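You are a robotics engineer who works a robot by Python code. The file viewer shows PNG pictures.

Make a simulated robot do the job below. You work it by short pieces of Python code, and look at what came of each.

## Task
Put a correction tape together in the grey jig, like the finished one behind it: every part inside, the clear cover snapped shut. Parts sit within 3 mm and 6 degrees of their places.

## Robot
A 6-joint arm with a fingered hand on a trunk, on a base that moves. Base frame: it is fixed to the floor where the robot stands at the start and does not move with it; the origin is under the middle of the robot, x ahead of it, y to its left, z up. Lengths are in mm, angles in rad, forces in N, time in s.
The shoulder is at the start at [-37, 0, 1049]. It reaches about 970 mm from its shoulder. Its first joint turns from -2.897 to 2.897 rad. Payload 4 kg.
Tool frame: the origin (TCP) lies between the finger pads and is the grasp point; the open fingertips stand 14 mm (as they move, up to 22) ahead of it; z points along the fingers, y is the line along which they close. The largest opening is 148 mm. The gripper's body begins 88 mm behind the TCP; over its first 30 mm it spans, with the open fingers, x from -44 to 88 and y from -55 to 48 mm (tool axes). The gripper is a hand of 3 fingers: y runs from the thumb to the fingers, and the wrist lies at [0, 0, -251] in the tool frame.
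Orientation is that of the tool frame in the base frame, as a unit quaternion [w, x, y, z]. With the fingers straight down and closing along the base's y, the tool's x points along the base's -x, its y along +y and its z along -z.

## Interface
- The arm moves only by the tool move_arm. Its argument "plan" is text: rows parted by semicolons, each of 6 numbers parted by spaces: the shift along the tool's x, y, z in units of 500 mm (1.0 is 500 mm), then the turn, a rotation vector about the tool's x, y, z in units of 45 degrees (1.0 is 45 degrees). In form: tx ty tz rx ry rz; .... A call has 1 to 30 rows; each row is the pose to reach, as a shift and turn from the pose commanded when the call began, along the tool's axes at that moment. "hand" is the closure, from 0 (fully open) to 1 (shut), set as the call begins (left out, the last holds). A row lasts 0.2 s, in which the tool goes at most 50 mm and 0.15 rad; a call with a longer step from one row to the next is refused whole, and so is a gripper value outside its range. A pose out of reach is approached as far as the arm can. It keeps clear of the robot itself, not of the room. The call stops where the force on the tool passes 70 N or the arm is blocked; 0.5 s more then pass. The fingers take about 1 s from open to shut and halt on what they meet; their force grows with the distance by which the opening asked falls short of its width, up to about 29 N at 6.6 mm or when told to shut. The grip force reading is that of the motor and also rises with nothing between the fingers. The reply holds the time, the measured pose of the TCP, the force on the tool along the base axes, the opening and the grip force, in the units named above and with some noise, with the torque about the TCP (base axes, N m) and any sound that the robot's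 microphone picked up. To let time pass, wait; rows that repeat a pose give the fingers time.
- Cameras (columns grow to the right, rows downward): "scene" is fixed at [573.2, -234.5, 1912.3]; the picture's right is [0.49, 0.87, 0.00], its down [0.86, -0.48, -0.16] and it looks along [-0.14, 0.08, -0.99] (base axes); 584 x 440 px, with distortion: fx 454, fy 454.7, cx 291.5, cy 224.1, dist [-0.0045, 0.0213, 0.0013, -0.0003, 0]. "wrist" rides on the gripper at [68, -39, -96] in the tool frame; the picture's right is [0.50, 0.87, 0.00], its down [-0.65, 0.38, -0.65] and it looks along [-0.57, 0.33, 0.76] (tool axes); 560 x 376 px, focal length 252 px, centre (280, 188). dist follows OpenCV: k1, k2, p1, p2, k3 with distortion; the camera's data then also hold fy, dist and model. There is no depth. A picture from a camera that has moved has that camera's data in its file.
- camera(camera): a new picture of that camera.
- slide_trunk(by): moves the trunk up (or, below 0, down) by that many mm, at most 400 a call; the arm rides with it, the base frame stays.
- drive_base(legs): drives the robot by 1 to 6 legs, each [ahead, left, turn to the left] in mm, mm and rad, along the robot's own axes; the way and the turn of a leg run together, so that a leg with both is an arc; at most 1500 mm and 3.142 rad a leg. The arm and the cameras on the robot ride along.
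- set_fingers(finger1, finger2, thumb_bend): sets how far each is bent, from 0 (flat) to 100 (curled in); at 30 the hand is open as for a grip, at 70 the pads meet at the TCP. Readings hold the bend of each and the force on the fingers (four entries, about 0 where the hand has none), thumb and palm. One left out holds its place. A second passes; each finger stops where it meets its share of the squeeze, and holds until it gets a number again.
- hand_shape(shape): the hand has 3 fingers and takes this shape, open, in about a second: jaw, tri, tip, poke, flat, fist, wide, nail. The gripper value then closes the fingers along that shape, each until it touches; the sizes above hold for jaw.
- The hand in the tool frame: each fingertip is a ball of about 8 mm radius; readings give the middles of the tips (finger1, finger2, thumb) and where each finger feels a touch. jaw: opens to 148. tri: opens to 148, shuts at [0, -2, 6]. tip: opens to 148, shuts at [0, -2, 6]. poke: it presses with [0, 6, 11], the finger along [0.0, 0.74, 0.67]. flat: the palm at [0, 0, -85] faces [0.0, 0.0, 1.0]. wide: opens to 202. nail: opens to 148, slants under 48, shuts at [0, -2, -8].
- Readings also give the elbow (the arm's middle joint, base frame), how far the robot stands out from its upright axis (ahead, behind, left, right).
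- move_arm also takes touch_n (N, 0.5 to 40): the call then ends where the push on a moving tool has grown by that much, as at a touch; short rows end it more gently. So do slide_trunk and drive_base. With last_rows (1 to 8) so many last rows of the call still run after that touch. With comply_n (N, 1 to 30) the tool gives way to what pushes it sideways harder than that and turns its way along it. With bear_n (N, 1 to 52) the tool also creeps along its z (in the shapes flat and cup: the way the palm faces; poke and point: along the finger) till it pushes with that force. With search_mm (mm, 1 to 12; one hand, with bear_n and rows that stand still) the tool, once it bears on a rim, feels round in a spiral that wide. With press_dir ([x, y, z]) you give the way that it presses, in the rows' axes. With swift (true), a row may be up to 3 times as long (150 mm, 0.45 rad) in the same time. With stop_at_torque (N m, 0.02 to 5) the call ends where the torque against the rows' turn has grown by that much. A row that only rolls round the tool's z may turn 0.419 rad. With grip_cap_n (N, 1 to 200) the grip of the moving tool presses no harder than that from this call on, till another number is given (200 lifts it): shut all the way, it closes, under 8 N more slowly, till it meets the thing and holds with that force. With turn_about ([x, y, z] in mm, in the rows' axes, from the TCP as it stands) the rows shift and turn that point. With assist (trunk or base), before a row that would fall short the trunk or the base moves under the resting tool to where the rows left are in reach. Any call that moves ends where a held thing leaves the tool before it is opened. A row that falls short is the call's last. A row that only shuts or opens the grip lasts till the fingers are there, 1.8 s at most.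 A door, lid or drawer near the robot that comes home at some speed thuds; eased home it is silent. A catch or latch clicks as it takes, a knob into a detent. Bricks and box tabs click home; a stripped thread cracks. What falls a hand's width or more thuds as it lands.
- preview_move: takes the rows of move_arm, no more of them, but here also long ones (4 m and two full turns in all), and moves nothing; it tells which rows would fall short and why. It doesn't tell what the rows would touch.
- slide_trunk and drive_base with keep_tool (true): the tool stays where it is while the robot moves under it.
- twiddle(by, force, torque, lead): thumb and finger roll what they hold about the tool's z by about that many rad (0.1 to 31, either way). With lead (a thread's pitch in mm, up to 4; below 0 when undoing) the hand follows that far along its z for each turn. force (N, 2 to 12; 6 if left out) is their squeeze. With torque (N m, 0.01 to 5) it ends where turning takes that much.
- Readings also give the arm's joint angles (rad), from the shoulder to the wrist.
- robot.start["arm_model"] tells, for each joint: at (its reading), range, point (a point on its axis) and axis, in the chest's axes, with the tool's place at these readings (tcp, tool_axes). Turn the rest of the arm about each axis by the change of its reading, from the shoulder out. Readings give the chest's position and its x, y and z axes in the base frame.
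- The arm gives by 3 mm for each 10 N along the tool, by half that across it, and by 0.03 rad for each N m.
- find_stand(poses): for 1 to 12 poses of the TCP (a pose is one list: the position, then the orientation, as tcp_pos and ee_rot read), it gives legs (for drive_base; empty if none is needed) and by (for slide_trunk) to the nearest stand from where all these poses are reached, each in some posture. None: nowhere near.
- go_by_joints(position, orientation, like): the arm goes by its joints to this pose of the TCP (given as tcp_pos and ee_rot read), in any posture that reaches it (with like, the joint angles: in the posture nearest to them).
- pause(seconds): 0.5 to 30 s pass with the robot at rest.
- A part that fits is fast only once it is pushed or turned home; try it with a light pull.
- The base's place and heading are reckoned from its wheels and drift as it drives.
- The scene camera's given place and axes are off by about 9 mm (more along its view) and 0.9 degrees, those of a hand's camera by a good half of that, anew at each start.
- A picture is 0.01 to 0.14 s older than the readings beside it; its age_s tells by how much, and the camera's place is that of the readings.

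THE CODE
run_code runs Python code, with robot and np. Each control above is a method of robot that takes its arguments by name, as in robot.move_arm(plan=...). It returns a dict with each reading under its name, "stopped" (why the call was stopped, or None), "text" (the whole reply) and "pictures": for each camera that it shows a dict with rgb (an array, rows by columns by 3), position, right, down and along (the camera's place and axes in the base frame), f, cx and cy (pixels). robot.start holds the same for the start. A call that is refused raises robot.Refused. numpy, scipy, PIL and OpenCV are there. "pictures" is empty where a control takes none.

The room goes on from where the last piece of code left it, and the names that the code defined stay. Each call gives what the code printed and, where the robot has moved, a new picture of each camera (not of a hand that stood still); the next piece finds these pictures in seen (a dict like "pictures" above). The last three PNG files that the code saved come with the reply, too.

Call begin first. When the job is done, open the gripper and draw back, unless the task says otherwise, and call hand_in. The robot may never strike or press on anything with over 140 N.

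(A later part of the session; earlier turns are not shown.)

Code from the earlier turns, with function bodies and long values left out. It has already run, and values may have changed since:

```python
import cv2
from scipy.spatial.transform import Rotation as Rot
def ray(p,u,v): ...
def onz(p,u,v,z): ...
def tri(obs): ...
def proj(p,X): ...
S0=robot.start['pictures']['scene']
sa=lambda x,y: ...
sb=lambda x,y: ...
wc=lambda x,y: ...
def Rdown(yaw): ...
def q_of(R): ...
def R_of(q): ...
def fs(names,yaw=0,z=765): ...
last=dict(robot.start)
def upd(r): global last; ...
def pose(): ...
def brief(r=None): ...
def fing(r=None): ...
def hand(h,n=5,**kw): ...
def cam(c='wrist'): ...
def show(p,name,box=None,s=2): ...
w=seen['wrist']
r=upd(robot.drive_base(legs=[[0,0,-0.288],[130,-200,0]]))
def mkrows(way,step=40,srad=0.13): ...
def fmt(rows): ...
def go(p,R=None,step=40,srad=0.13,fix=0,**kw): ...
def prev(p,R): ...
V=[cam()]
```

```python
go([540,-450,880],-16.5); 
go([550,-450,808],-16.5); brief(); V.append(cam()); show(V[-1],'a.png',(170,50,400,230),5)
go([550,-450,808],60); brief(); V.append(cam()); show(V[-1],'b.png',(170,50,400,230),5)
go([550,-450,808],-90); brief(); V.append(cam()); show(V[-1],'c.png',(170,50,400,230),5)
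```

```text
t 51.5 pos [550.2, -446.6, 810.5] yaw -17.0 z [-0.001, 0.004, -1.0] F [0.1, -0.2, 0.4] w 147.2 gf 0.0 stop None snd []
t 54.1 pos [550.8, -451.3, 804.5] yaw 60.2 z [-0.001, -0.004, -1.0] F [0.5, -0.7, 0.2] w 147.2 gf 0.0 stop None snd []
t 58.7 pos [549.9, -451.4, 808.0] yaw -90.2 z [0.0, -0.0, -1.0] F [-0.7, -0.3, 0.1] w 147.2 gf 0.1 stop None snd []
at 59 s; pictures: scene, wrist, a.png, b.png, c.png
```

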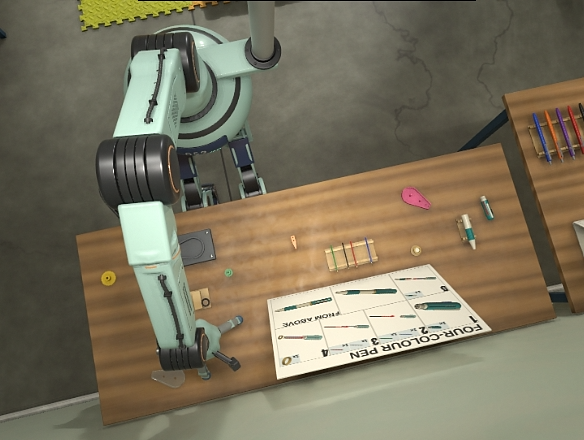

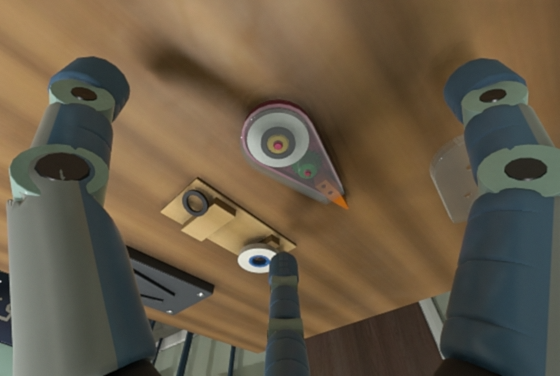

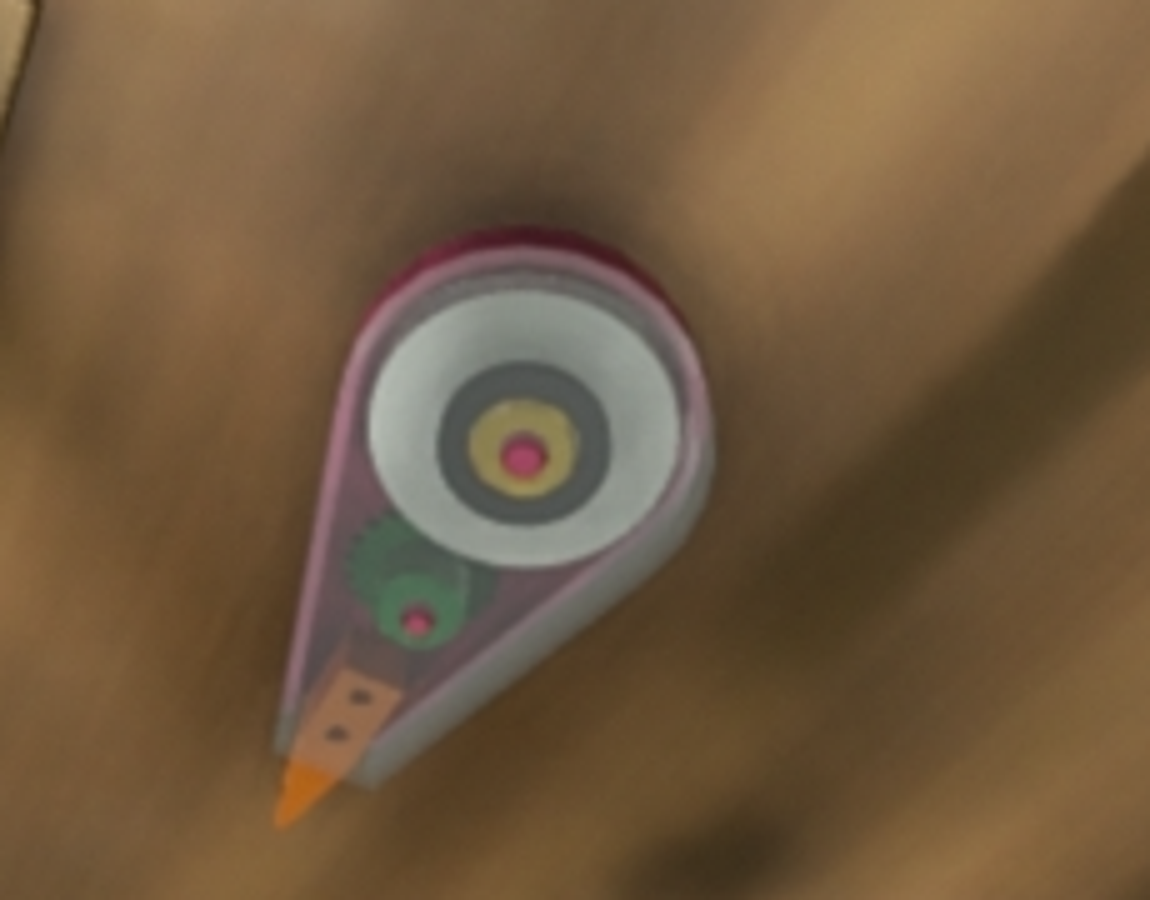

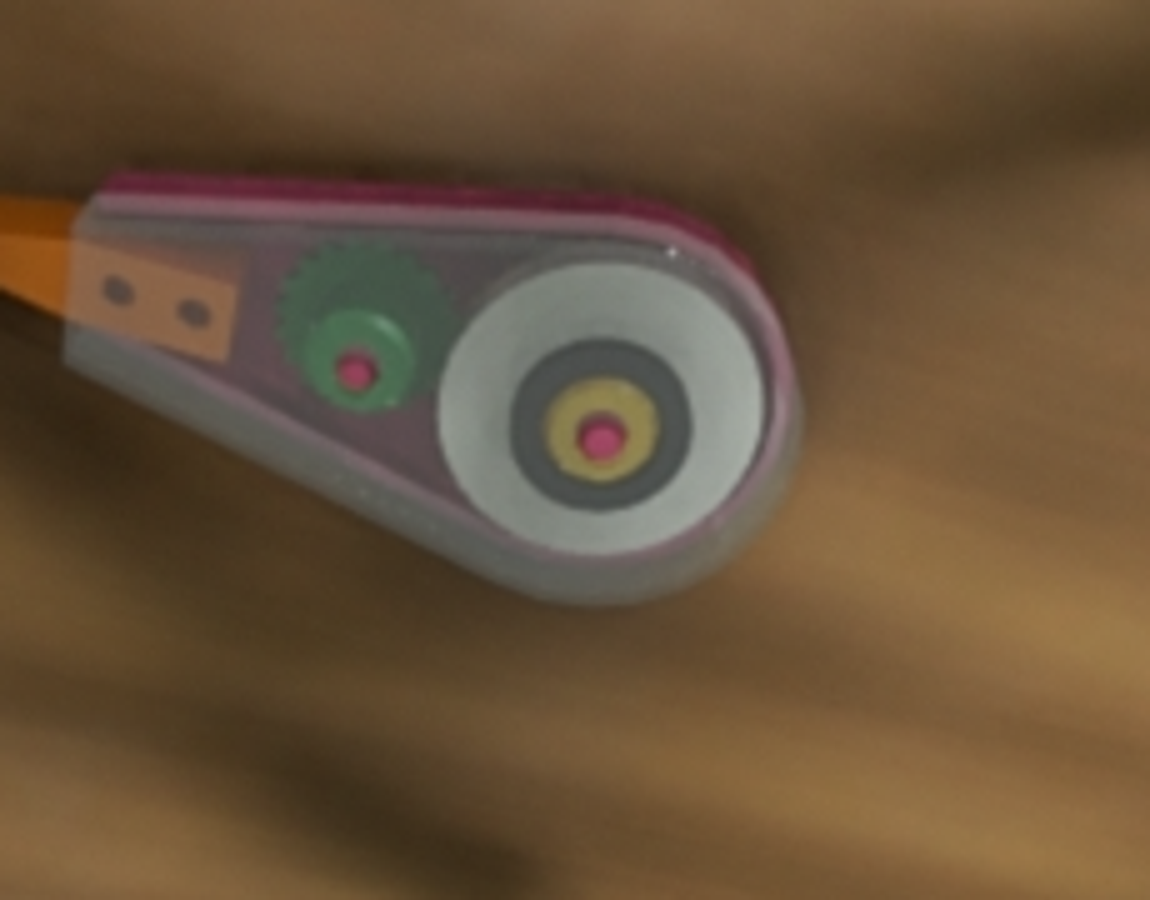

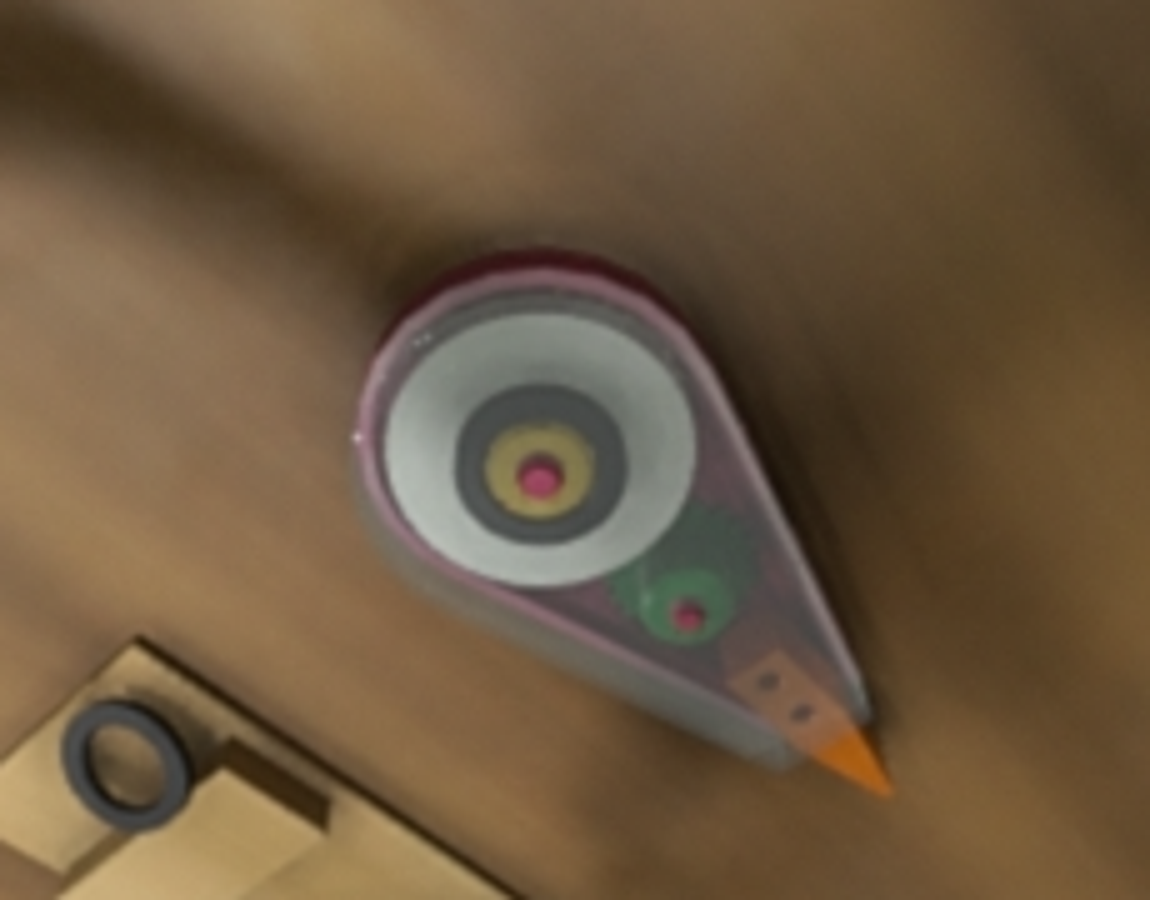

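```python
r=upd(robot.pause(seconds=1)); brief()
cmd=[pose()[0].copy(),Rdown(-90)]
cmd=[np.array([549.9,-451.4,808.0]),pose()[1]]
def mkrows(way,step=40,srad=0.13):
    p0,R0=cmd; rows=[]; pa,Ra=p0,R0
    for pb,Rb in way:
        pb=np.array(pb,float); rv=Rot.from_matrix(Ra.T@Rb).as_rotvec()
        n=max(1,int(np.ceil(max(np.linalg.norm(pb-pa)/step,np.linalg.norm(rv)/srad))))
        for i in range(1,n+1):
            p=pa+(pb-pa)*i/n; R=Ra@Rot.from_rotvec(rv*i/n).as_matrix()
            rows.append(np.r_[R0.T@(p-p0)/500,Rot.from_matrix(R0.T@R).as_rotvec()/(np.pi/4)])
        pa,Ra=pb,Rb
    return rows
def setcmd_row(row):
    p0,R0=cmd; cmd[0]=p0+R0@(row[:3]*500); cmd[1]=R0@Rot.from_rotvec(row[3:]*np.pi/4).as_matrix()
def sync(): cmd[0],cmd[1]=pose()
def go(p,R=None,step=40,srad=0.13,hold=3,**kw):
    if R is None: R=cmd[1]
    elif np.isscalar(R): R=Rdown(R)
    p=np.array(p,float)
    while True:
        rows=mkrows([(p,R)],step,srad); n=len(rows)
        rows=(rows+[rows[-1]]*hold)[:30]
        r=upd(robot.move_arm(plan=fmt(rows),**kw))
        if r['stopped']: sync(); print('STOP',r['stopped']); break
        setcmd_row(rows[-1])
        if n<=30: break
    return r
go([480,-450,850],-16.5); brief()
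go([465,-455,815],-16.5); brief(); V.append(cam()); show(V[-1],'a.png',(150,30,410,250),4.5)
go([465,-455,815],70); brief(); V.append(cam()); show(V[-1],'b.png',(150,30,410,250),4.5)
upd(robot.pause(seconds=1)); brief()
go([500,-490,815],70); brief(); V.append(cam()); show(V[-1],'c.png',s=2.2)
```

```text
t 59.7 pos [549.8, -451.3, 808.0] yaw -90.0 z [0.0, 0.0, -1.0] F [-0.5, 0.9, -0.2] w 147.2 gf 0.0 stop None snd []
t 62.3 pos [478.5, -450.1, 849.7] yaw -16.5 z [0.007, 0.0, -1.0] F [-0.1, 0.5, -0.5] w 147.2 gf 0.1 stop None snd []
t 63.2 pos [463.3, -456.2, 816.3] yaw -16.5 z [0.007, 0.0, -1.0] F [-0.4, -0.3, -0.6] w 147.2 gf 0.1 stop None snd []
t 66.3 pos [464.0, -454.3, 814.0] yaw 70.0 z [0.003, -0.005, -1.0] F [0.2, 0.3, -0.6] w 147.2 gf 0.1 stop None snd []
t 67.3 pos [463.9, -454.3, 814.0] yaw 70.0 z [0.003, -0.005, -1.0] F [-0.5, -0.1, 0.4] w 147.2 gf 0.1 stop None snd []
t 68.4 pos [499.0, -490.4, 817.1] yaw 70.0 z [0.003, -0.005, -1.0] F [0.3, 0.6, 0.9] w 147.2 gf 0.0 stop None snd []
at 68 s; pictures: scene, wrist, a.png, b.png, c.png
```

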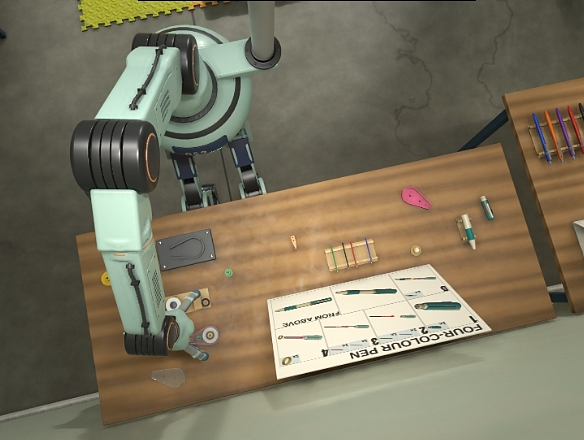

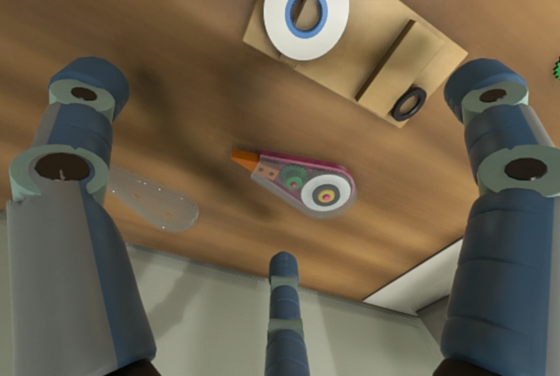

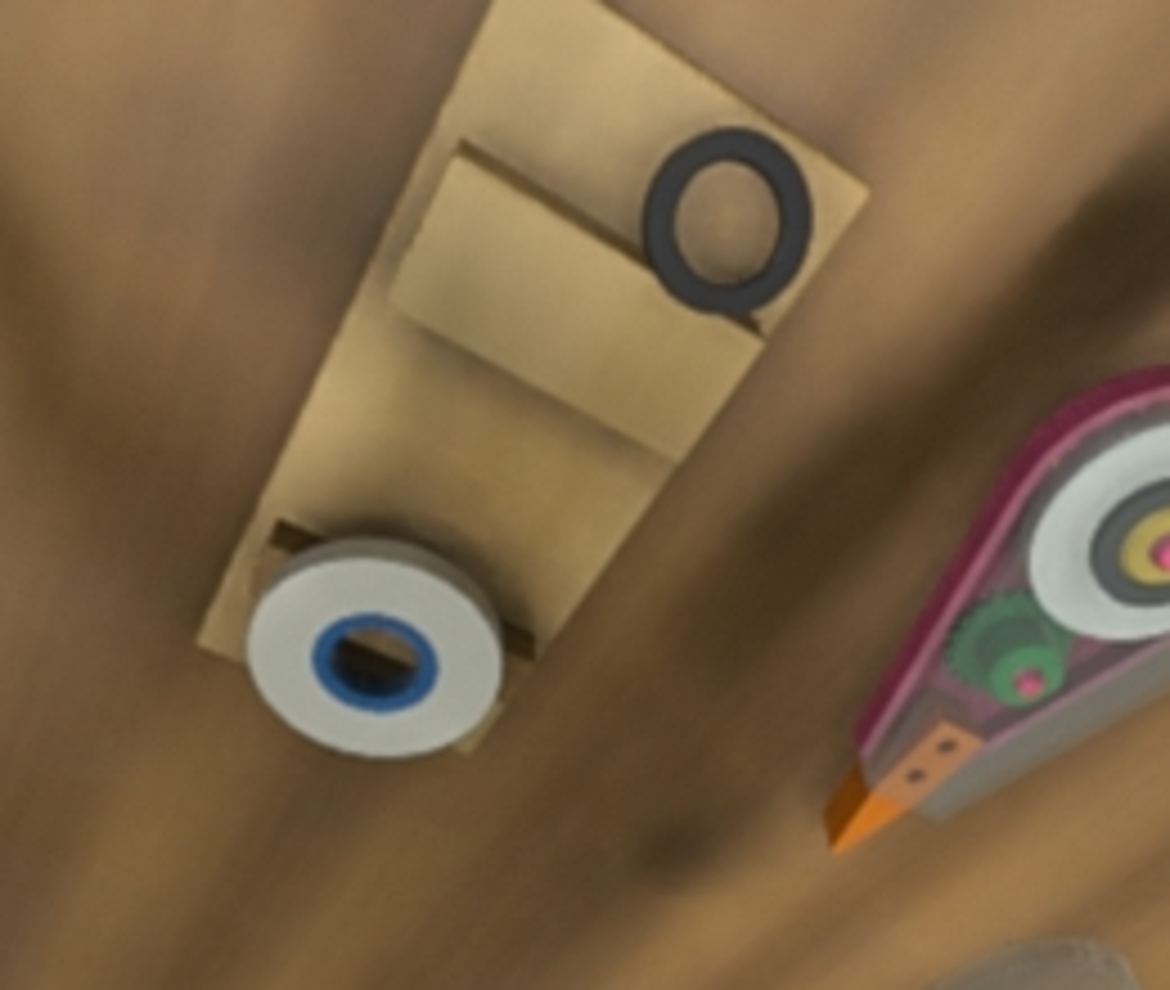

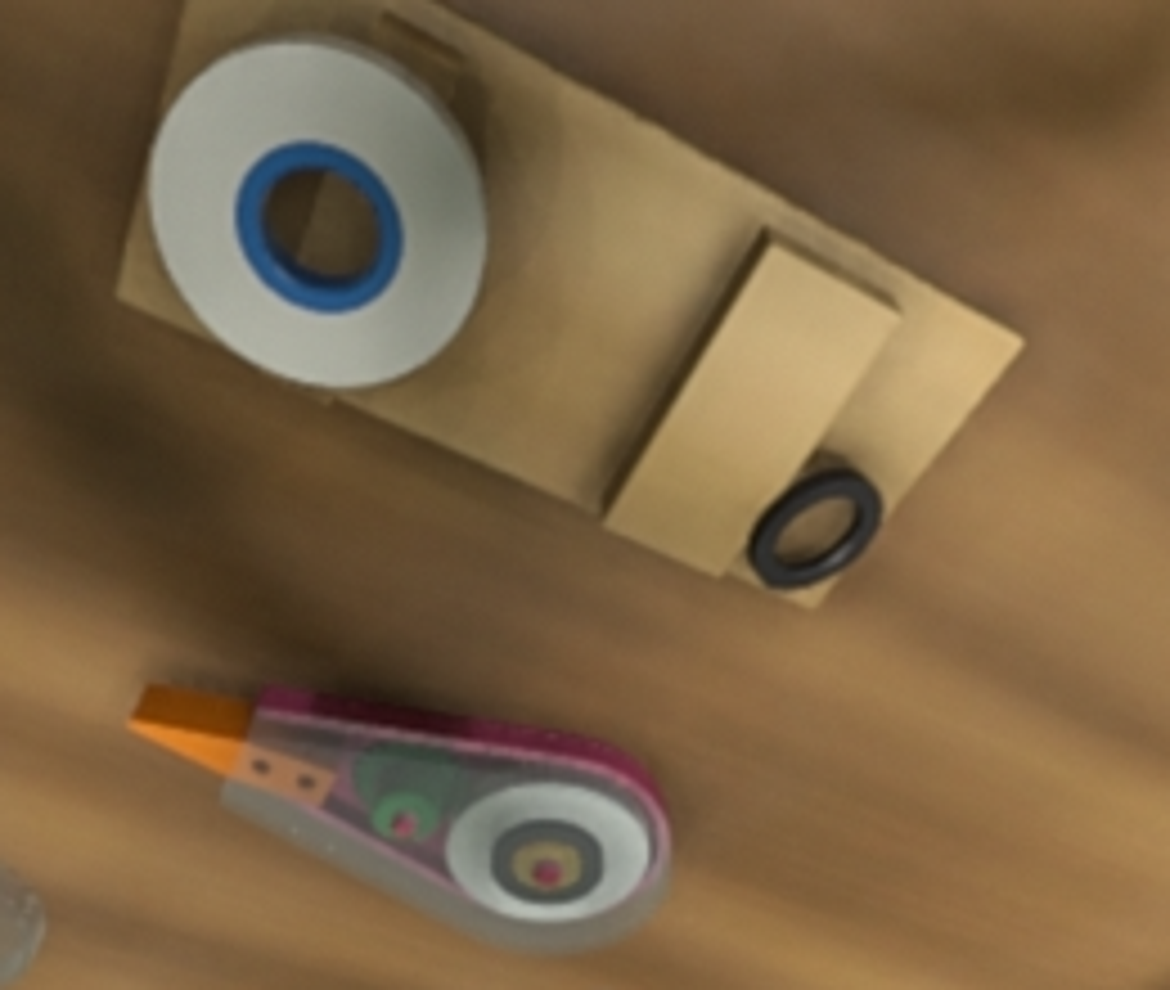

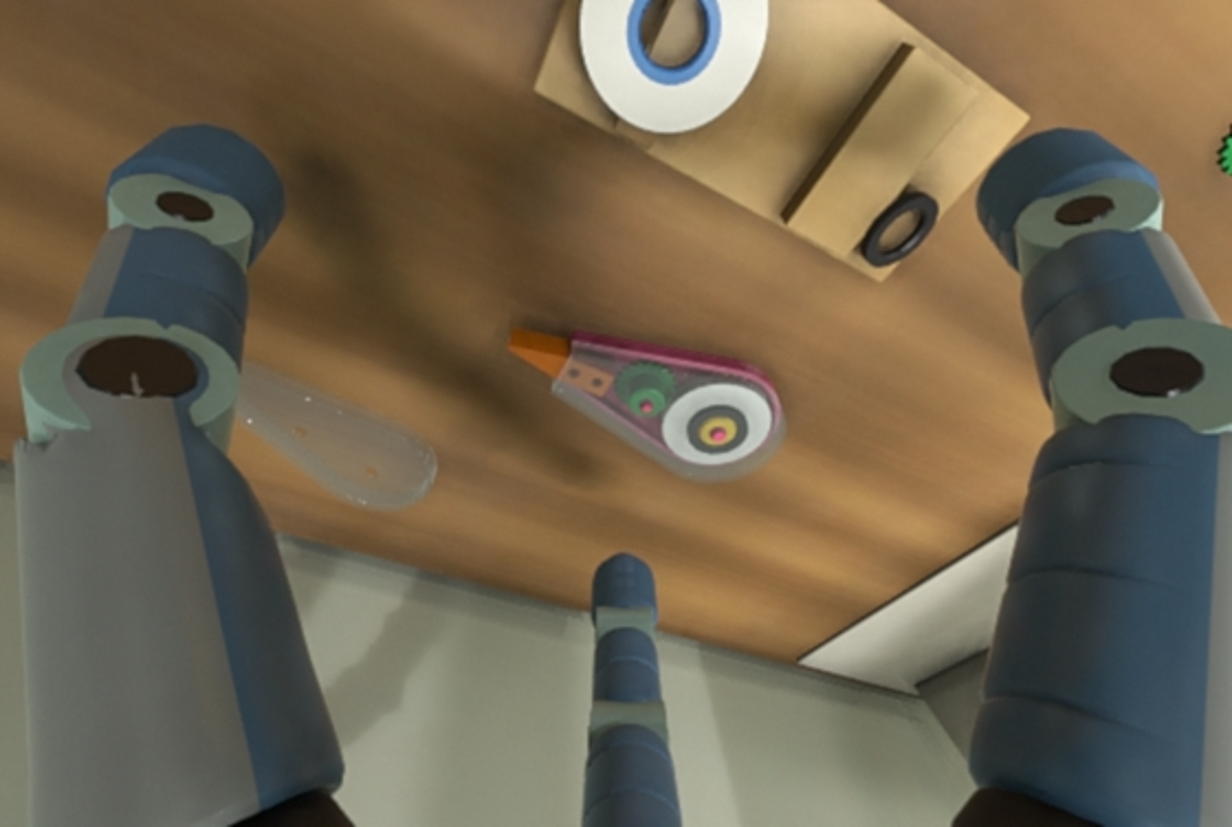

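```python
J=[]
go([400,-430,860],70)
for (dx,dy,z,yaw) in [(0,0,830,70),(0,0,830,115),(0,0,830,20),(-20,20,870,-20),(0,0,815,-20),(0,0,830,-70),(0,0,830,-120),(0,0,830,-165),(20,-20,880,-120)]:
    go([336+dx,-405+dy,z],yaw); brief(); J.append(cam())
show(np.vstack([np.hstack([j['rgb'] for j in J[i:i+3]]) for i in (0,3,6)]),'a.png',s=1)
show(J[4],'b.png',(100,0,460,280),3.5)
```

```text
t 71.0 pos [335.3, -404.2, 829.9] yaw 70.0 z [0.005, -0.005, -1.0] F [-0.5, 0.1, -0.1] w 147.2 gf 0.1 stop None snd []
t 73.1 pos [335.8, -404.3, 830.3] yaw 114.7 z [0.002, 0.0, -1.0] F [0.1, 0.8, -0.1] w 147.2 gf 0.1 stop None snd []
t 76.4 pos [334.7, -404.3, 830.8] yaw 19.8 z [0.006, -0.002, -1.0] F [-0.7, -0.6, -0.2] w 147.2 gf 0.0 stop None snd []
t 78.3 pos [315.7, -384.9, 870.2] yaw -20.2 z [0.007, -0.003, -1.0] F [-0.6, -0.2, -0.3] w 147.2 gf 0.1 stop None snd []
t 79.4 pos [333.3, -404.7, 814.9] yaw -20.2 z [0.007, -0.003, -1.0] F [-0.4, 1.0, 0.4] w 147.2 gf 0.2 stop None snd []
t 81.5 pos [336.0, -404.0, 829.9] yaw -69.8 z [0.004, 0.001, -1.0] F [0.7, -0.5, -0.5] w 147.2 gf 0.0 stop None snd []
t 83.6 pos [334.4, -405.3, 830.2] yaw -120.0 z [0.003, 0.003, -1.0] F [0.0, -0.5, 0.2] w 147.2 gf 0.0 stop None snd []
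t 85.7 pos [334.5, -403.8, 830.6] yaw -164.9 z [0.004, 0.002, -1.0] F [1.4, -0.4, 0.0] w 147.2 gf 0.0 stop None snd []
t 87.8 pos [355.1, -423.7, 881.1] yaw -120.1 z [0.004, 0.001, -1.0] F [0.0, 0.2, 0.5] w 147.2 gf 0.0 stop None snd []
at 88 s; pictures: scene, wrist, a.png, b.png
```

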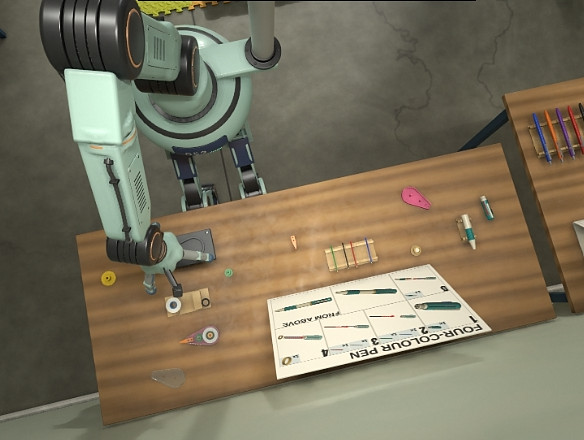

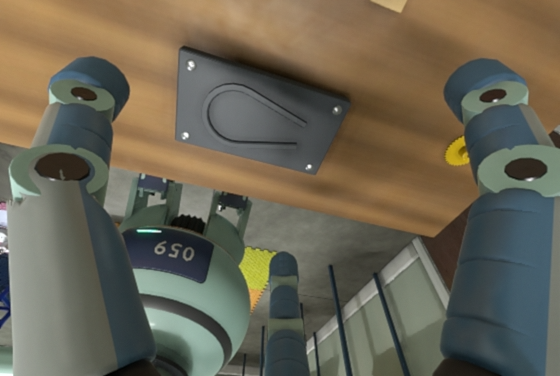

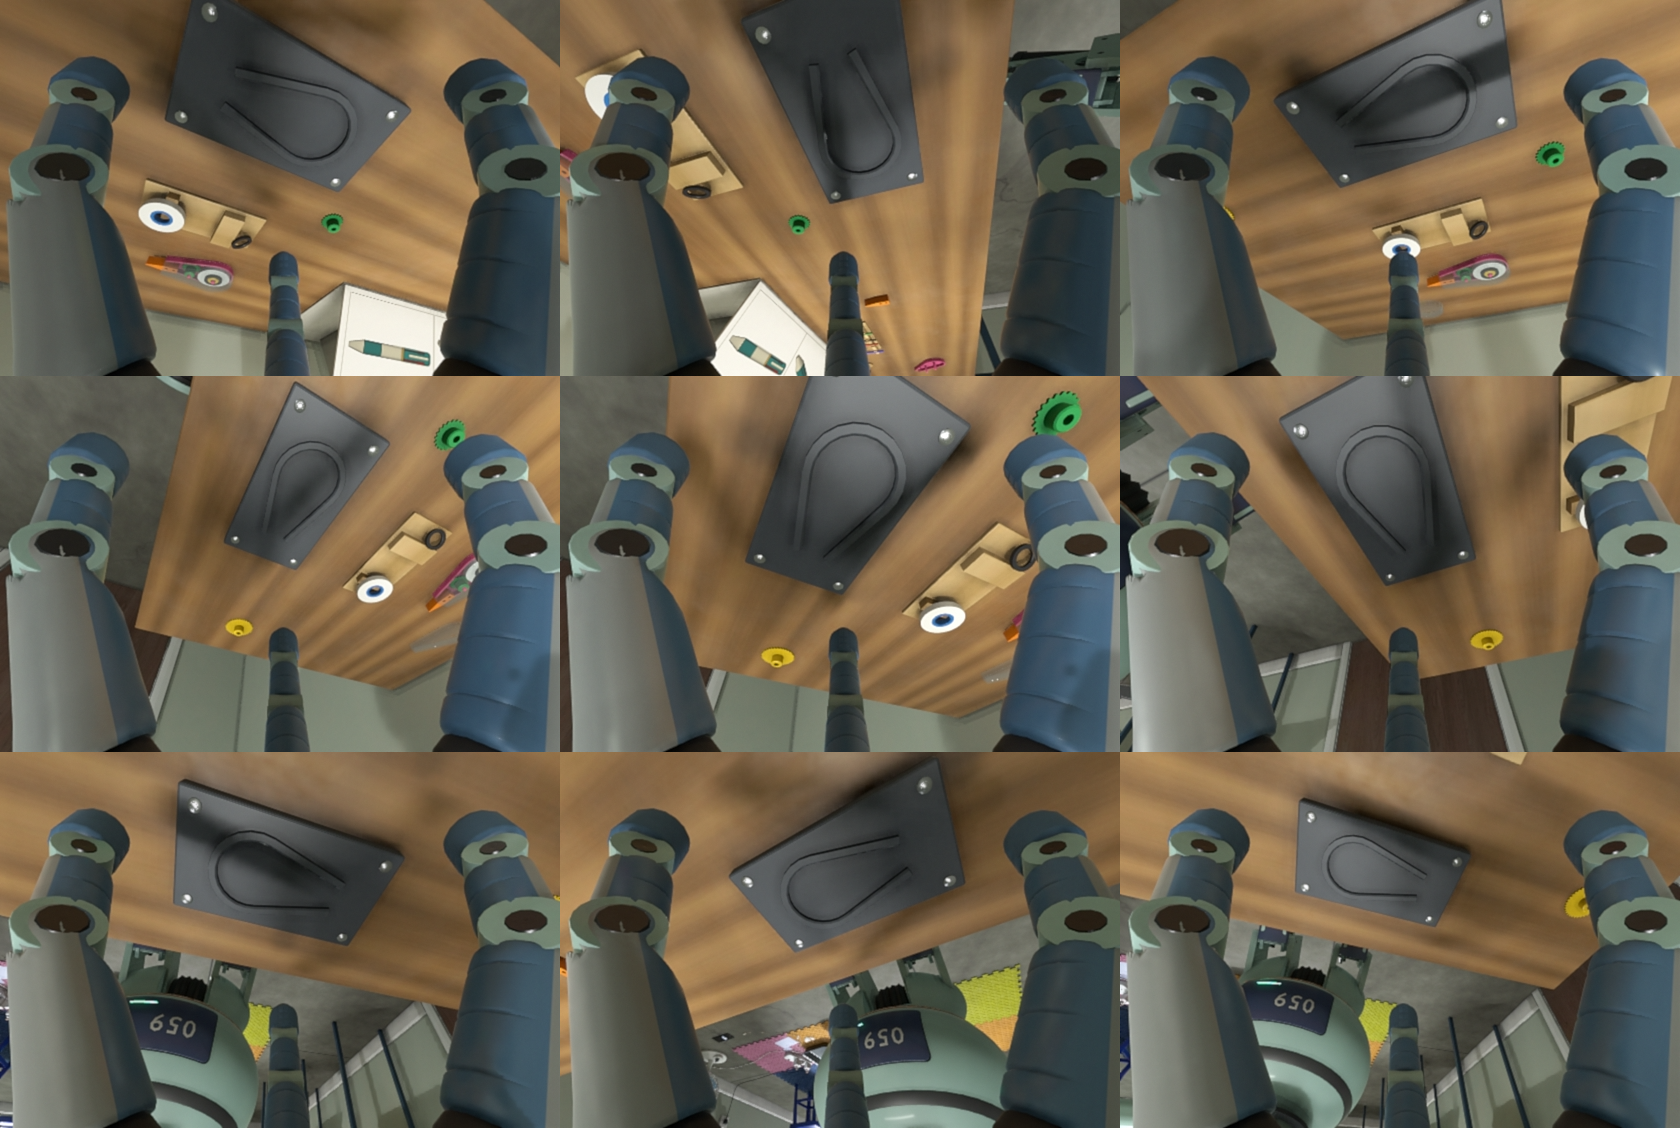

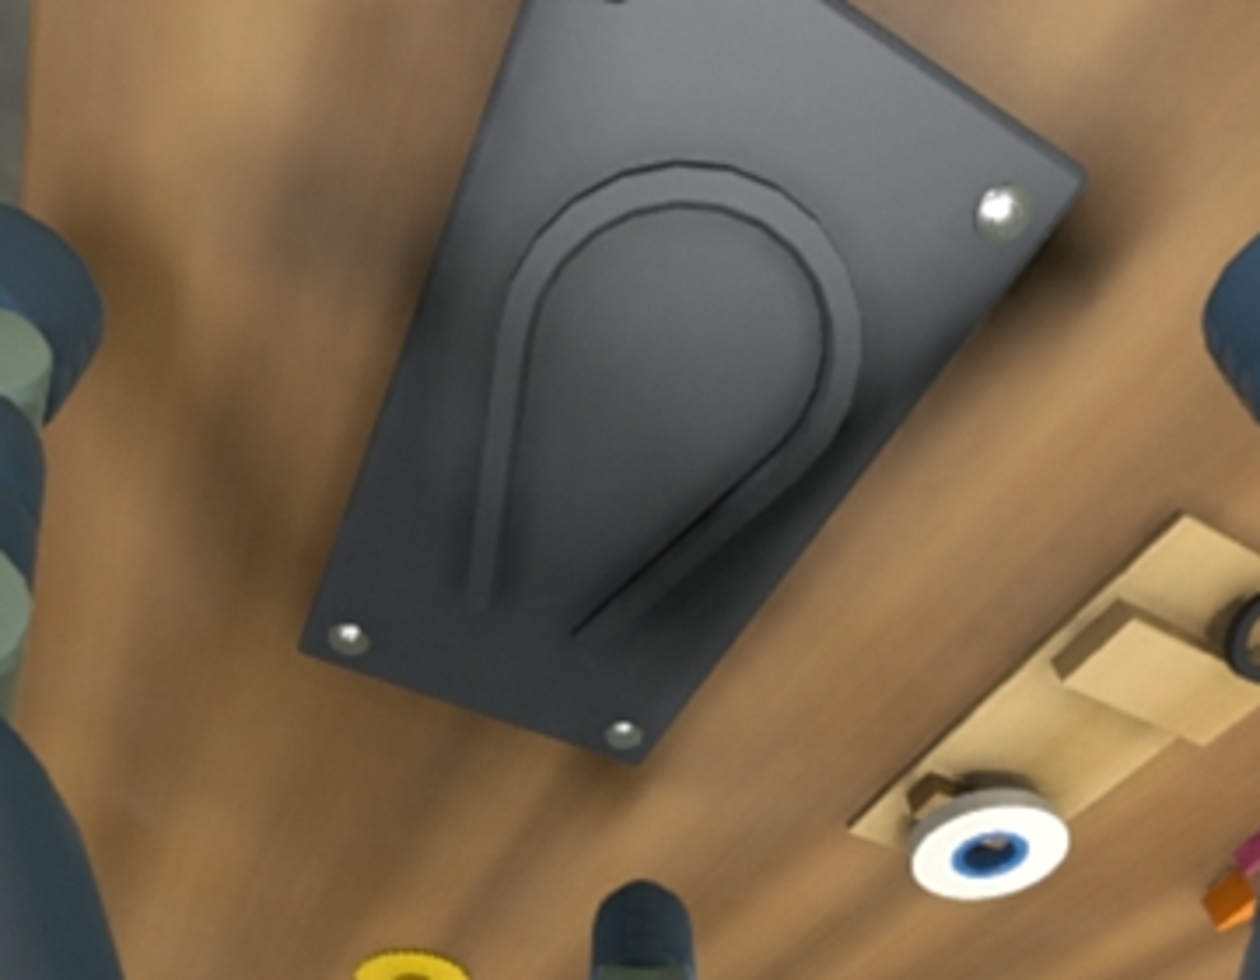

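```python
from scipy.optimize import least_squares
from scipy.ndimage import map_coordinates, gaussian_filter
from scipy.spatial import ConvexHull
allv=V+J
def Cax(p): return np.stack([p['right'],p['down'],p['along']],1)
Rtc=Rot.from_matrix([p['R'].T@Cax(p) for p in allv]).mean().as_matrix()
ttc=np.array([p['R'].T@(p['position']-p['tcp']) for p in allv]); print(ttc.mean(0),ttc.std(0)); print(Rtc.round(4))
ttc=ttc.mean(0)
CAL=np.zeros(7)
def cc(p,cal=None):
    cal=CAL if cal is None else cal
    C=Rot.from_matrix(Cax(p)).as_matrix(); Rt=C@Rtc.T
    C2=C@Rot.from_rotvec(cal[3:6]).as_matrix()
    q=dict(p); q.update(position=np.array(p['position'])+Rt@cal[:3],right=C2[:,0],down=C2[:,1],along=C2[:,2],f=p['f']+cal[6],cx=p['cx']-.5,cy=p['cy']-.5,Rt=Rt); return q
scr_px={0:[(211,12),None,(391,116),(336,183),(181,117)],}
# screws: A(near,right side = -t), B(near,+t), C(far,+t), D(far,-t)
obs={0:dict(A=(211,12),B=(391,116),C=(336,183),D=(181,117)),
1:dict(D=(204,35),C=(276,196),B=(352,177)),
2:dict(A=(173,107),D=(224,179),C=(382,122),B=(364,18)),
3:dict(B=(299,29),C=(373,74),D=(292,187),A=(235,163)),
4:dict(C=(385,60),D=(278,210),A=(200,182)),
5:dict(B=(180,55),A=(270,201),D=(343,179)),
6:dict(C=(194,54),B=(186,147),A=(342,186),D=(385,114)),
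7:dict(C=(188,130),B=(239,192),A=(390,129),D=(363,34)),
8:dict(C=(190,65),B=(185,136),A=(308,167),D=(336,110))}
names='ABCD'
def res(x):
    cal=np.r_[x[:6],0]; X=x[6:].reshape(4,3); r=[]
    for i,o in obs.items():
        q=cc(J[i],cal)
        for k,uv in o.items(): r+=list(proj(q,X[names.index(k)])[0]-uv)
    return np.array(r)
x0=np.r_[np.zeros(6),[289,-454,762,323,-338,762,382,-356,762,349,-472,762]]
s=least_squares(res,x0); print(s.x[:3],np.degrees(s.x[3:6]),s.x[6:].reshape(4,3),np.sqrt(np.mean(s.fun**2))); print(s.fun)
CAL[:6]=s.x[:6]; SCR=s.x[6:].reshape(4,3)
```

```text
[ 67.14 -39.23 -95.17] [0.72 1.27 1.08]
[[ 0.5  -0.66 -0.57]
 [ 0.87  0.38  0.33]
 [-0.   -0.65  0.76]]
[   0.13   -1.92 -137.92] [ 0.64 -0.56  1.13] [[ 277.93 -453.29  900.1 ]
 [ 318.16 -333.16  900.61]
 [ 380.01 -353.45  900.75]
 [ 340.22 -474.17  900.84]] 0.8665831069759306
[-0.6   0.14  0.12 -0.37 -0.42 -0.9   0.26 -0.59  0.21  0.95  0.85 -0.35  0.13 -0.17  1.19 -1.42  0.83 -1.94  0.2  -1.71  0.42 -0.25  0.46  0.6
  0.52  0.28  1.21  0.78 -0.56  1.45 -0.66  2.2  -0.06  1.37 -0.33  1.24 -0.3   0.6  -1.25  0.38 -0.97  0.11 -0.36 -1.17  0.56 -0.99 -0.61 -1.66
 -0.04 -0.57 -0.79  1.05 -0.2   0.03 -1.13 -0.14  0.87 -0.22 -1.13 -0.16 -0.79  0.26  1.61  1.06  1.25  0.12]
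at 88 s; pictures: none, as the robot has not moved
```

```python
for p in allv: print((p['R'].T@(p['position']-p['tcp'])).round(1), np.degrees(Rot.from_matrix((p['R']@Rtc).T@Cax(p)).as_rotvec()).round(2),p['age_s'])
for i in range(3):
    upd(robot.pause(seconds=0.5)); p=cam(); print(last['tcp_pos'],last['ee_rot'],p['position'],p['along'].round(4).tolist())
go([336,-405,860],-60,hold=0); 
for i in range(4):
    p=cam(); print(last['time_s'],last['tcp_pos'],last['ee_rot'],p['position'],(p['R'].T@(p['position']-p['tcp'])).round(1)); upd(robot.pause(seconds=0.5))
```

```text
[ 67.9 -39.2 -94.7] [-0.07  0.03 -0.2 ] 0.028
[ 67.2 -38.4 -94.7] [-0.03  0.1  -0.  ] 0.052
[ 66.3 -42.4 -95.1] [-0.13  0.02  0.07] 0.042
[ 66.7 -39.  -94.9] [ 0.08  0.03 -0.01] 0.024
[ 67.3 -39.5 -94.9] [0.03 0.03 0.03] 0.023
[ 67.4 -39.2 -98.4] [ 0.03 -0.03  0.03] 0.044
[ 66.8 -39.  -96.9] [ 0.06 -0.07  0.09] 0.036
[ 67.  -39.8 -95.2] [ 0.16 -0.06  0.03] 0.026
[ 67.7 -39.9 -95. ] [-0.06 -0.03 -0.03] 0.051
[ 65.1 -39.1 -96. ] [-0.16  0.   -0.12] 0.038
[ 67.4 -40.3 -94.5] [-0.06  0.01  0.  ] 0.03
[ 67.9 -38.5 -93.8] [ 0.02  0.02 -0.05] 0.026
[ 66.8 -37.8 -94.6] [ 0.01 -0.01  0.03] 0.051
[ 67.5 -39.8 -95.3] [-0.    0.08  0.1 ] 0.043
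[ 68.2 -39.6 -94.4] [ 0.05 -0.04  0.04] 0.035
[ 67.  -36.1 -94.4] [ 0.05 -0.07 -0.01] 0.026
[355.1, -423.7, 881.0] [-0.001, 0.965, -0.261, 0.002] [ 430.7 -426.3  975.8] [-0.6499, 0.0036, -0.76]
[355.1, -423.7, 881.0] [-0.001, 0.965, -0.261, 0.002] [ 430.7 -426.3  975.8] [-0.6499, 0.0036, -0.76]
[355.1, -423.7, 881.0] [-0.001, 0.965, -0.261, 0.002] [ 430.7 -426.3  975.8] [-0.6499, 0.0036, -0.76]
91.5 [334.6, -404.3, 859.2] [0.002, 0.965, 0.261, 0.001] [ 375.1 -336.2  954.2] [ 69.4 -38.  -95.1]
92.0 [334.6, -404.3, 859.2] [0.003, 0.966, 0.259, 0.001] [ 375.3 -336.3  954.3] [ 69.3 -37.9 -95.3]
92.5 [334.6, -404.3, 859.2] [0.003, 0.966, 0.259, 0.001] [ 373.  -336.1  954.5] [ 67.4 -39.2 -95.5]
93.0 [334.7, -404.3, 859.2] [0.003, 0.966, 0.259, 0.001] [ 373.  -336.1  954.5] [ 67.3 -39.3 -95.5]
at 94 s; pictures: scene, wrist
```

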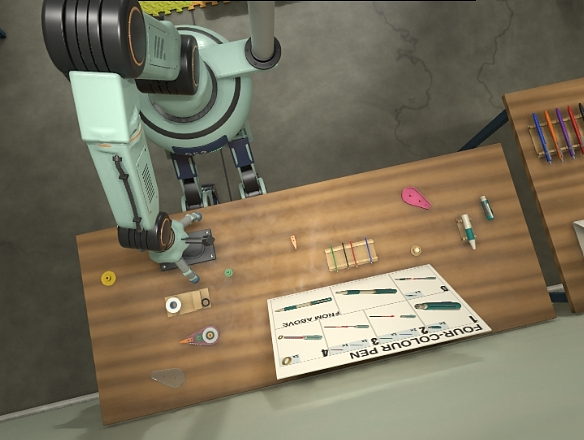

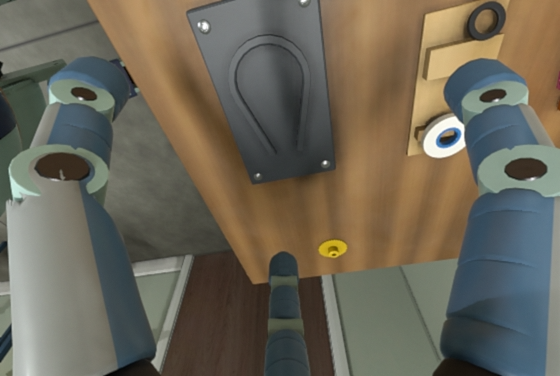

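```python
def shift(a,b,box):
    A=cv2.cvtColor(a['rgb'],cv2.COLOR_RGB2GRAY).astype(np.float32)[box[1]:box[3],box[0]:box[2]]
    B=cv2.cvtColor(b['rgb'],cv2.COLOR_RGB2GRAY).astype(np.float32)[box[1]:box[3],box[0]:box[2]]
    w=np.eye(2,3,dtype=np.float32)
    _,w=cv2.findTransformECC(A,B,w,cv2.MOTION_TRANSLATION,(3,100,1e-5),None,3); return w[:,2]
for tgt,yaw in [([345,-400,830],-40),([330,-405,835],-20),([332,-405,835],-20)]:
    go(tgt,yaw,hold=0); L=[]
    for i in range(6):
        p=cam(); L.append(p); print(last['time_s'],last['tcp_pos'],p['position'],(p['R'].T@(p['position']-p['tcp'])).round(1),shift(L[0],p,(170,10,400,220)),last['chest position'],last['robot x, y, heading']); upd(robot.pause(seconds=0.5))
    print()
```

```text
94.5 [343.0, -398.6, 828.9] [ 356.  -320.6  924.4] [ 68.1 -39.8 -95.6] [ 0. -0.] [3.2, -212.3, 1053.1] [67.1, -231.0, -0.292]
95.0 [342.8, -398.6, 829.2] [ 355.9 -320.6  924.7] [ 68.2 -40.  -95.5] [ 0.1  -0.23] [3.0, -212.2, 1053.1] [67.0, -231.0, -0.292]
95.5 [342.8, -398.6, 829.2] [ 356.  -320.6  924.8] [ 68.3 -39.9 -95.6] [ 0.04 -0.32] [3.0, -212.2, 1053.1] [67.0, -231.0, -0.292]
96.0 [342.8, -398.6, 829.2] [ 356.  -320.6  924.8] [ 68.3 -39.9 -95.6] [ 0.01 -0.32] [3.0, -212.2, 1053.1] [67.0, -231.0, -0.292]
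96.5 [342.8, -398.6, 829.2] [ 356.  -320.6  924.8] [ 68.3 -39.9 -95.6] [ 0.02 -0.32] [3.0, -212.2, 1053.1] [67.0, -231.0, -0.292]
97.1 [342.8, -398.6, 829.2] [ 356.  -320.6  924.8] [ 68.3 -39.9 -95.6] [ 0.05 -0.31] [3.0, -212.2, 1053.1] [67.0, -231.0, -0.292]

98.5 [328.2, -403.1, 834.5] [ 314.9 -328.1  930.3] [ 66.  -37.4 -96. ] [0. 0.] [3.0, -212.3, 1053.1] [67.0, -231.0, -0.292]
99.0 [328.4, -403.1, 834.5] [ 314.9 -328.2  928.4] [ 65.8 -38.2 -93.9] [-0.08 -0.24] [3.0, -212.2, 1053.1] [67.0, -231.0, -0.292]
99.5 [328.4, -403.2, 834.5] [ 315.  -328.2  928.4] [ 66.  -38.1 -93.9] [-0.03 -0.28] [3.0, -212.2, 1053.1] [67.0, -231.0, -0.292]
100.0 [328.4, -403.2, 834.5] [ 315.  -328.2  928.4] [ 66.  -38.1 -93.9] [-0.04 -0.31] [3.0, -212.2, 1053.1] [67.0, -231.0, -0.292]
100.5 [328.4, -403.2, 834.5] [ 315.  -328.2  928.4] [ 66.  -38.1 -93.9] [-0.05 -0.31] [3.0, -212.2, 1053.1] [67.0, -231.0, -0.292]
101.1 [328.4, -403.2, 834.5] [ 315.  -328.2  928.4] [ 66.  -38.1 -93.9] [-0.05 -0.29] [3.0, -212.2, 1053.1] [67.0, -231.0, -0.292]

102.1 [331.6, -405.1, 834.7] [ 316.  -327.5  930.2] [ 67.6 -41.1 -95.5] [0. 0.] [3.0, -212.3, 1053.1] [67.0, -231.0, -0.292]
102.6 [331.5, -405.0, 834.7] [ 315.9 -327.4  930.1] [ 67.6 -41.1 -95.4] [0.13 0.11] [3.0, -212.2, 1053.1] [67.0, -231.0, -0.292]
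103.1 [331.5, -405.0, 834.7] [ 315.9 -327.4  930.1] [ 67.6 -41.1 -95.4] [0.13 0.12] [3.0, -212.2, 1053.1] [67.0, -231.0, -0.292]
103.6 [331.5, -405.0, 834.7] [ 315.9 -327.4  930.1] [ 67.6 -41.1 -95.4] [0.13 0.12] [3.0, -212.2, 1053.1] [67.0, -231.0, -0.292]
104.2 [331.5, -405.0, 834.7] [ 315.9 -327.4  930.1] [ 67.6 -41.1 -95.4] [0.13 0.11] [3.0, -212.2, 1053.1] [67.0, -231.0, -0.292]
104.7 [331.5, -405.0, 834.7] [ 315.9 -327.4  930.1] [ 67.6 -41.1 -95.4] [0.13 0.12] [3.0, -212.2, 1053.1] [67.0, -231.0, -0.292]
at 105 s; pictures: scene, wrist
```

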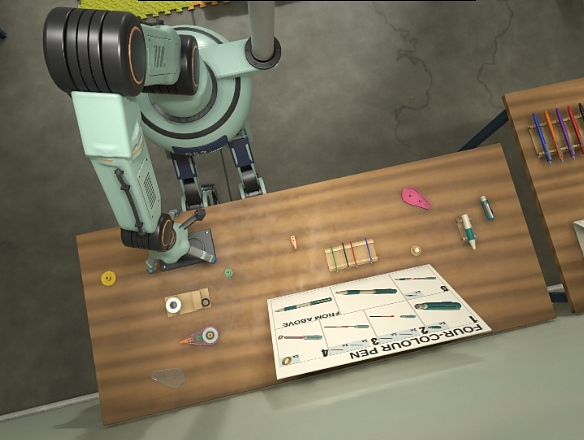

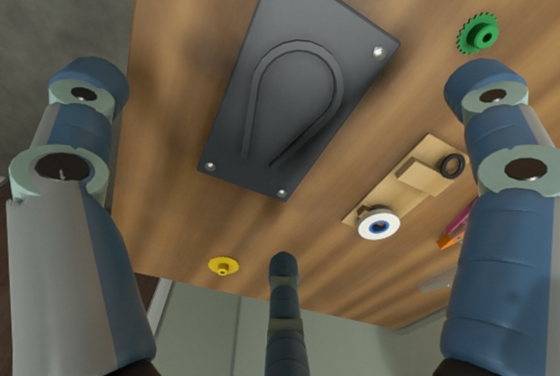

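```python
def cam(c='wrist',wait=0.5):
    if wait: upd(robot.pause(seconds=wait))
    r=robot.camera(camera=c); p=dict(r['pictures'][c]); 
    p['tcp']=np.array(last['tcp_pos'],float); p['R']=R_of(last['ee_rot']); p['tips']=last.get('fingertips'); p['cmd']=(cmd[0].copy(),cmd[1].copy()); return p
def tilt(yaw,ax,deg): return Rdown(yaw)@Rot.from_rotvec(np.radians(deg)*np.array(ax)/np.linalg.norm(ax)).as_matrix()
jc=np.array([329,-403,762.])
go([336,-405,870],-20)
for yaw,ax,deg in [(-20,(.5,.87,0),25),(-20,(.5,.87,0),-20),(-20,(.87,-.5,0),25),(-20,(.87,-.5,0),-25),(60,(.5,.87,0),25),(60,(.5,.87,0),-20),(60,(.87,-.5,0),25),(60,(.87,-.5,0),-25)]:
    R=tilt(yaw,ax,deg); p=jc-R@np.array([-15,9,95])
    tips=np.array([[71,41,6],[-71,41,6],[0,-82,6]])@R.T+p
    if tips[:,2].min()<810: p[2]+=810-tips[:,2].min()
    t=prev(p,R)
    if not t.startswith('every'): print(t); continue
    go(p,R); brief(); J.append(cam())
go([336,-405,870],20)
K=J[9:]+[J[0]]*3
show(np.vstack([np.hstack([j['rgb'] for j in K[i:i+3]]) for i in (0,3,6)]),'a.png',s=1)
```

```text
t 107.6 pos [331.7, -428.6, 856.2] yaw -17.5 z [-0.069, 0.417, -0.906] F [-0.9, -0.4, 0.3] w 147.2 gf 0.0 stop None snd []
t 110.1 pos [319.2, -355.2, 845.4] yaw -18.7 z [0.06, -0.337, -0.939] F [-0.7, 0.3, 0.5] w 147.2 gf 0.1 stop None snd []
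t 112.3 pos [365.5, -376.8, 848.4] yaw -22.4 z [-0.412, -0.069, -0.909] F [0.4, -0.2, -0.5] w 147.2 gf 0.0 stop None snd []
would fall short: row 3 (row 3: joint 3 at its end (1 is at the shoulder); short by 18.0 mm and 0.192 rad; no clear posture reaches the last pose from here; it does with the base 0.0 mm ahead and 100.0 to the left; it does with the tool turned by [0.07, 0.244, 0.052] rad about the base axes; with assist the robot looks for a place from which the rows are in reach)
fingertips at the last pose, as now bent (base frame): [[344.0, -340.0, 872.0], [302.0, -472.0, 842.0], [218.0, -362.0, 812.0]]
t 115.7 pos [353.8, -402.9, 855.4] yaw 62.3 z [-0.417, -0.003, -0.909] F [-0.6, -0.5, 0.3] w 147.2 gf 0.0 stop None snd []
would fall short: row 3 (row 3: joint 3 at its end (1 is at the shoulder); short by 14.0 mm and 0.14 rad; no clear posture reaches the last pose from here; it does with the base 0.0 mm ahead and 100.0 to the left; it does with the tool turned by [-0.07, 0.244, -0.017] rad about the base axes; with assist the robot looks for a place from which the rows are in reach)
fingertips at the last pose, as now bent (base frame): [[243.0, -331.0, 825.0], [358.0, -402.0, 868.0], [243.0, -473.0, 825.0]]
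t 117.9 pos [310.1, -360.9, 847.6] yaw 57.3 z [0.001, -0.423, -0.906] F [-0.3, 0.1, -0.2] w 147.2 gf 0.1 stop None snd []
t 120.7 pos [311.1, -442.7, 847.8] yaw 57.7 z [0.01, 0.422, -0.907] F [0.4, -0.5, -0.3] w 147.2 gf 0.1 stop None snd []
at 123 s; pictures: scene, wrist, a.png
```

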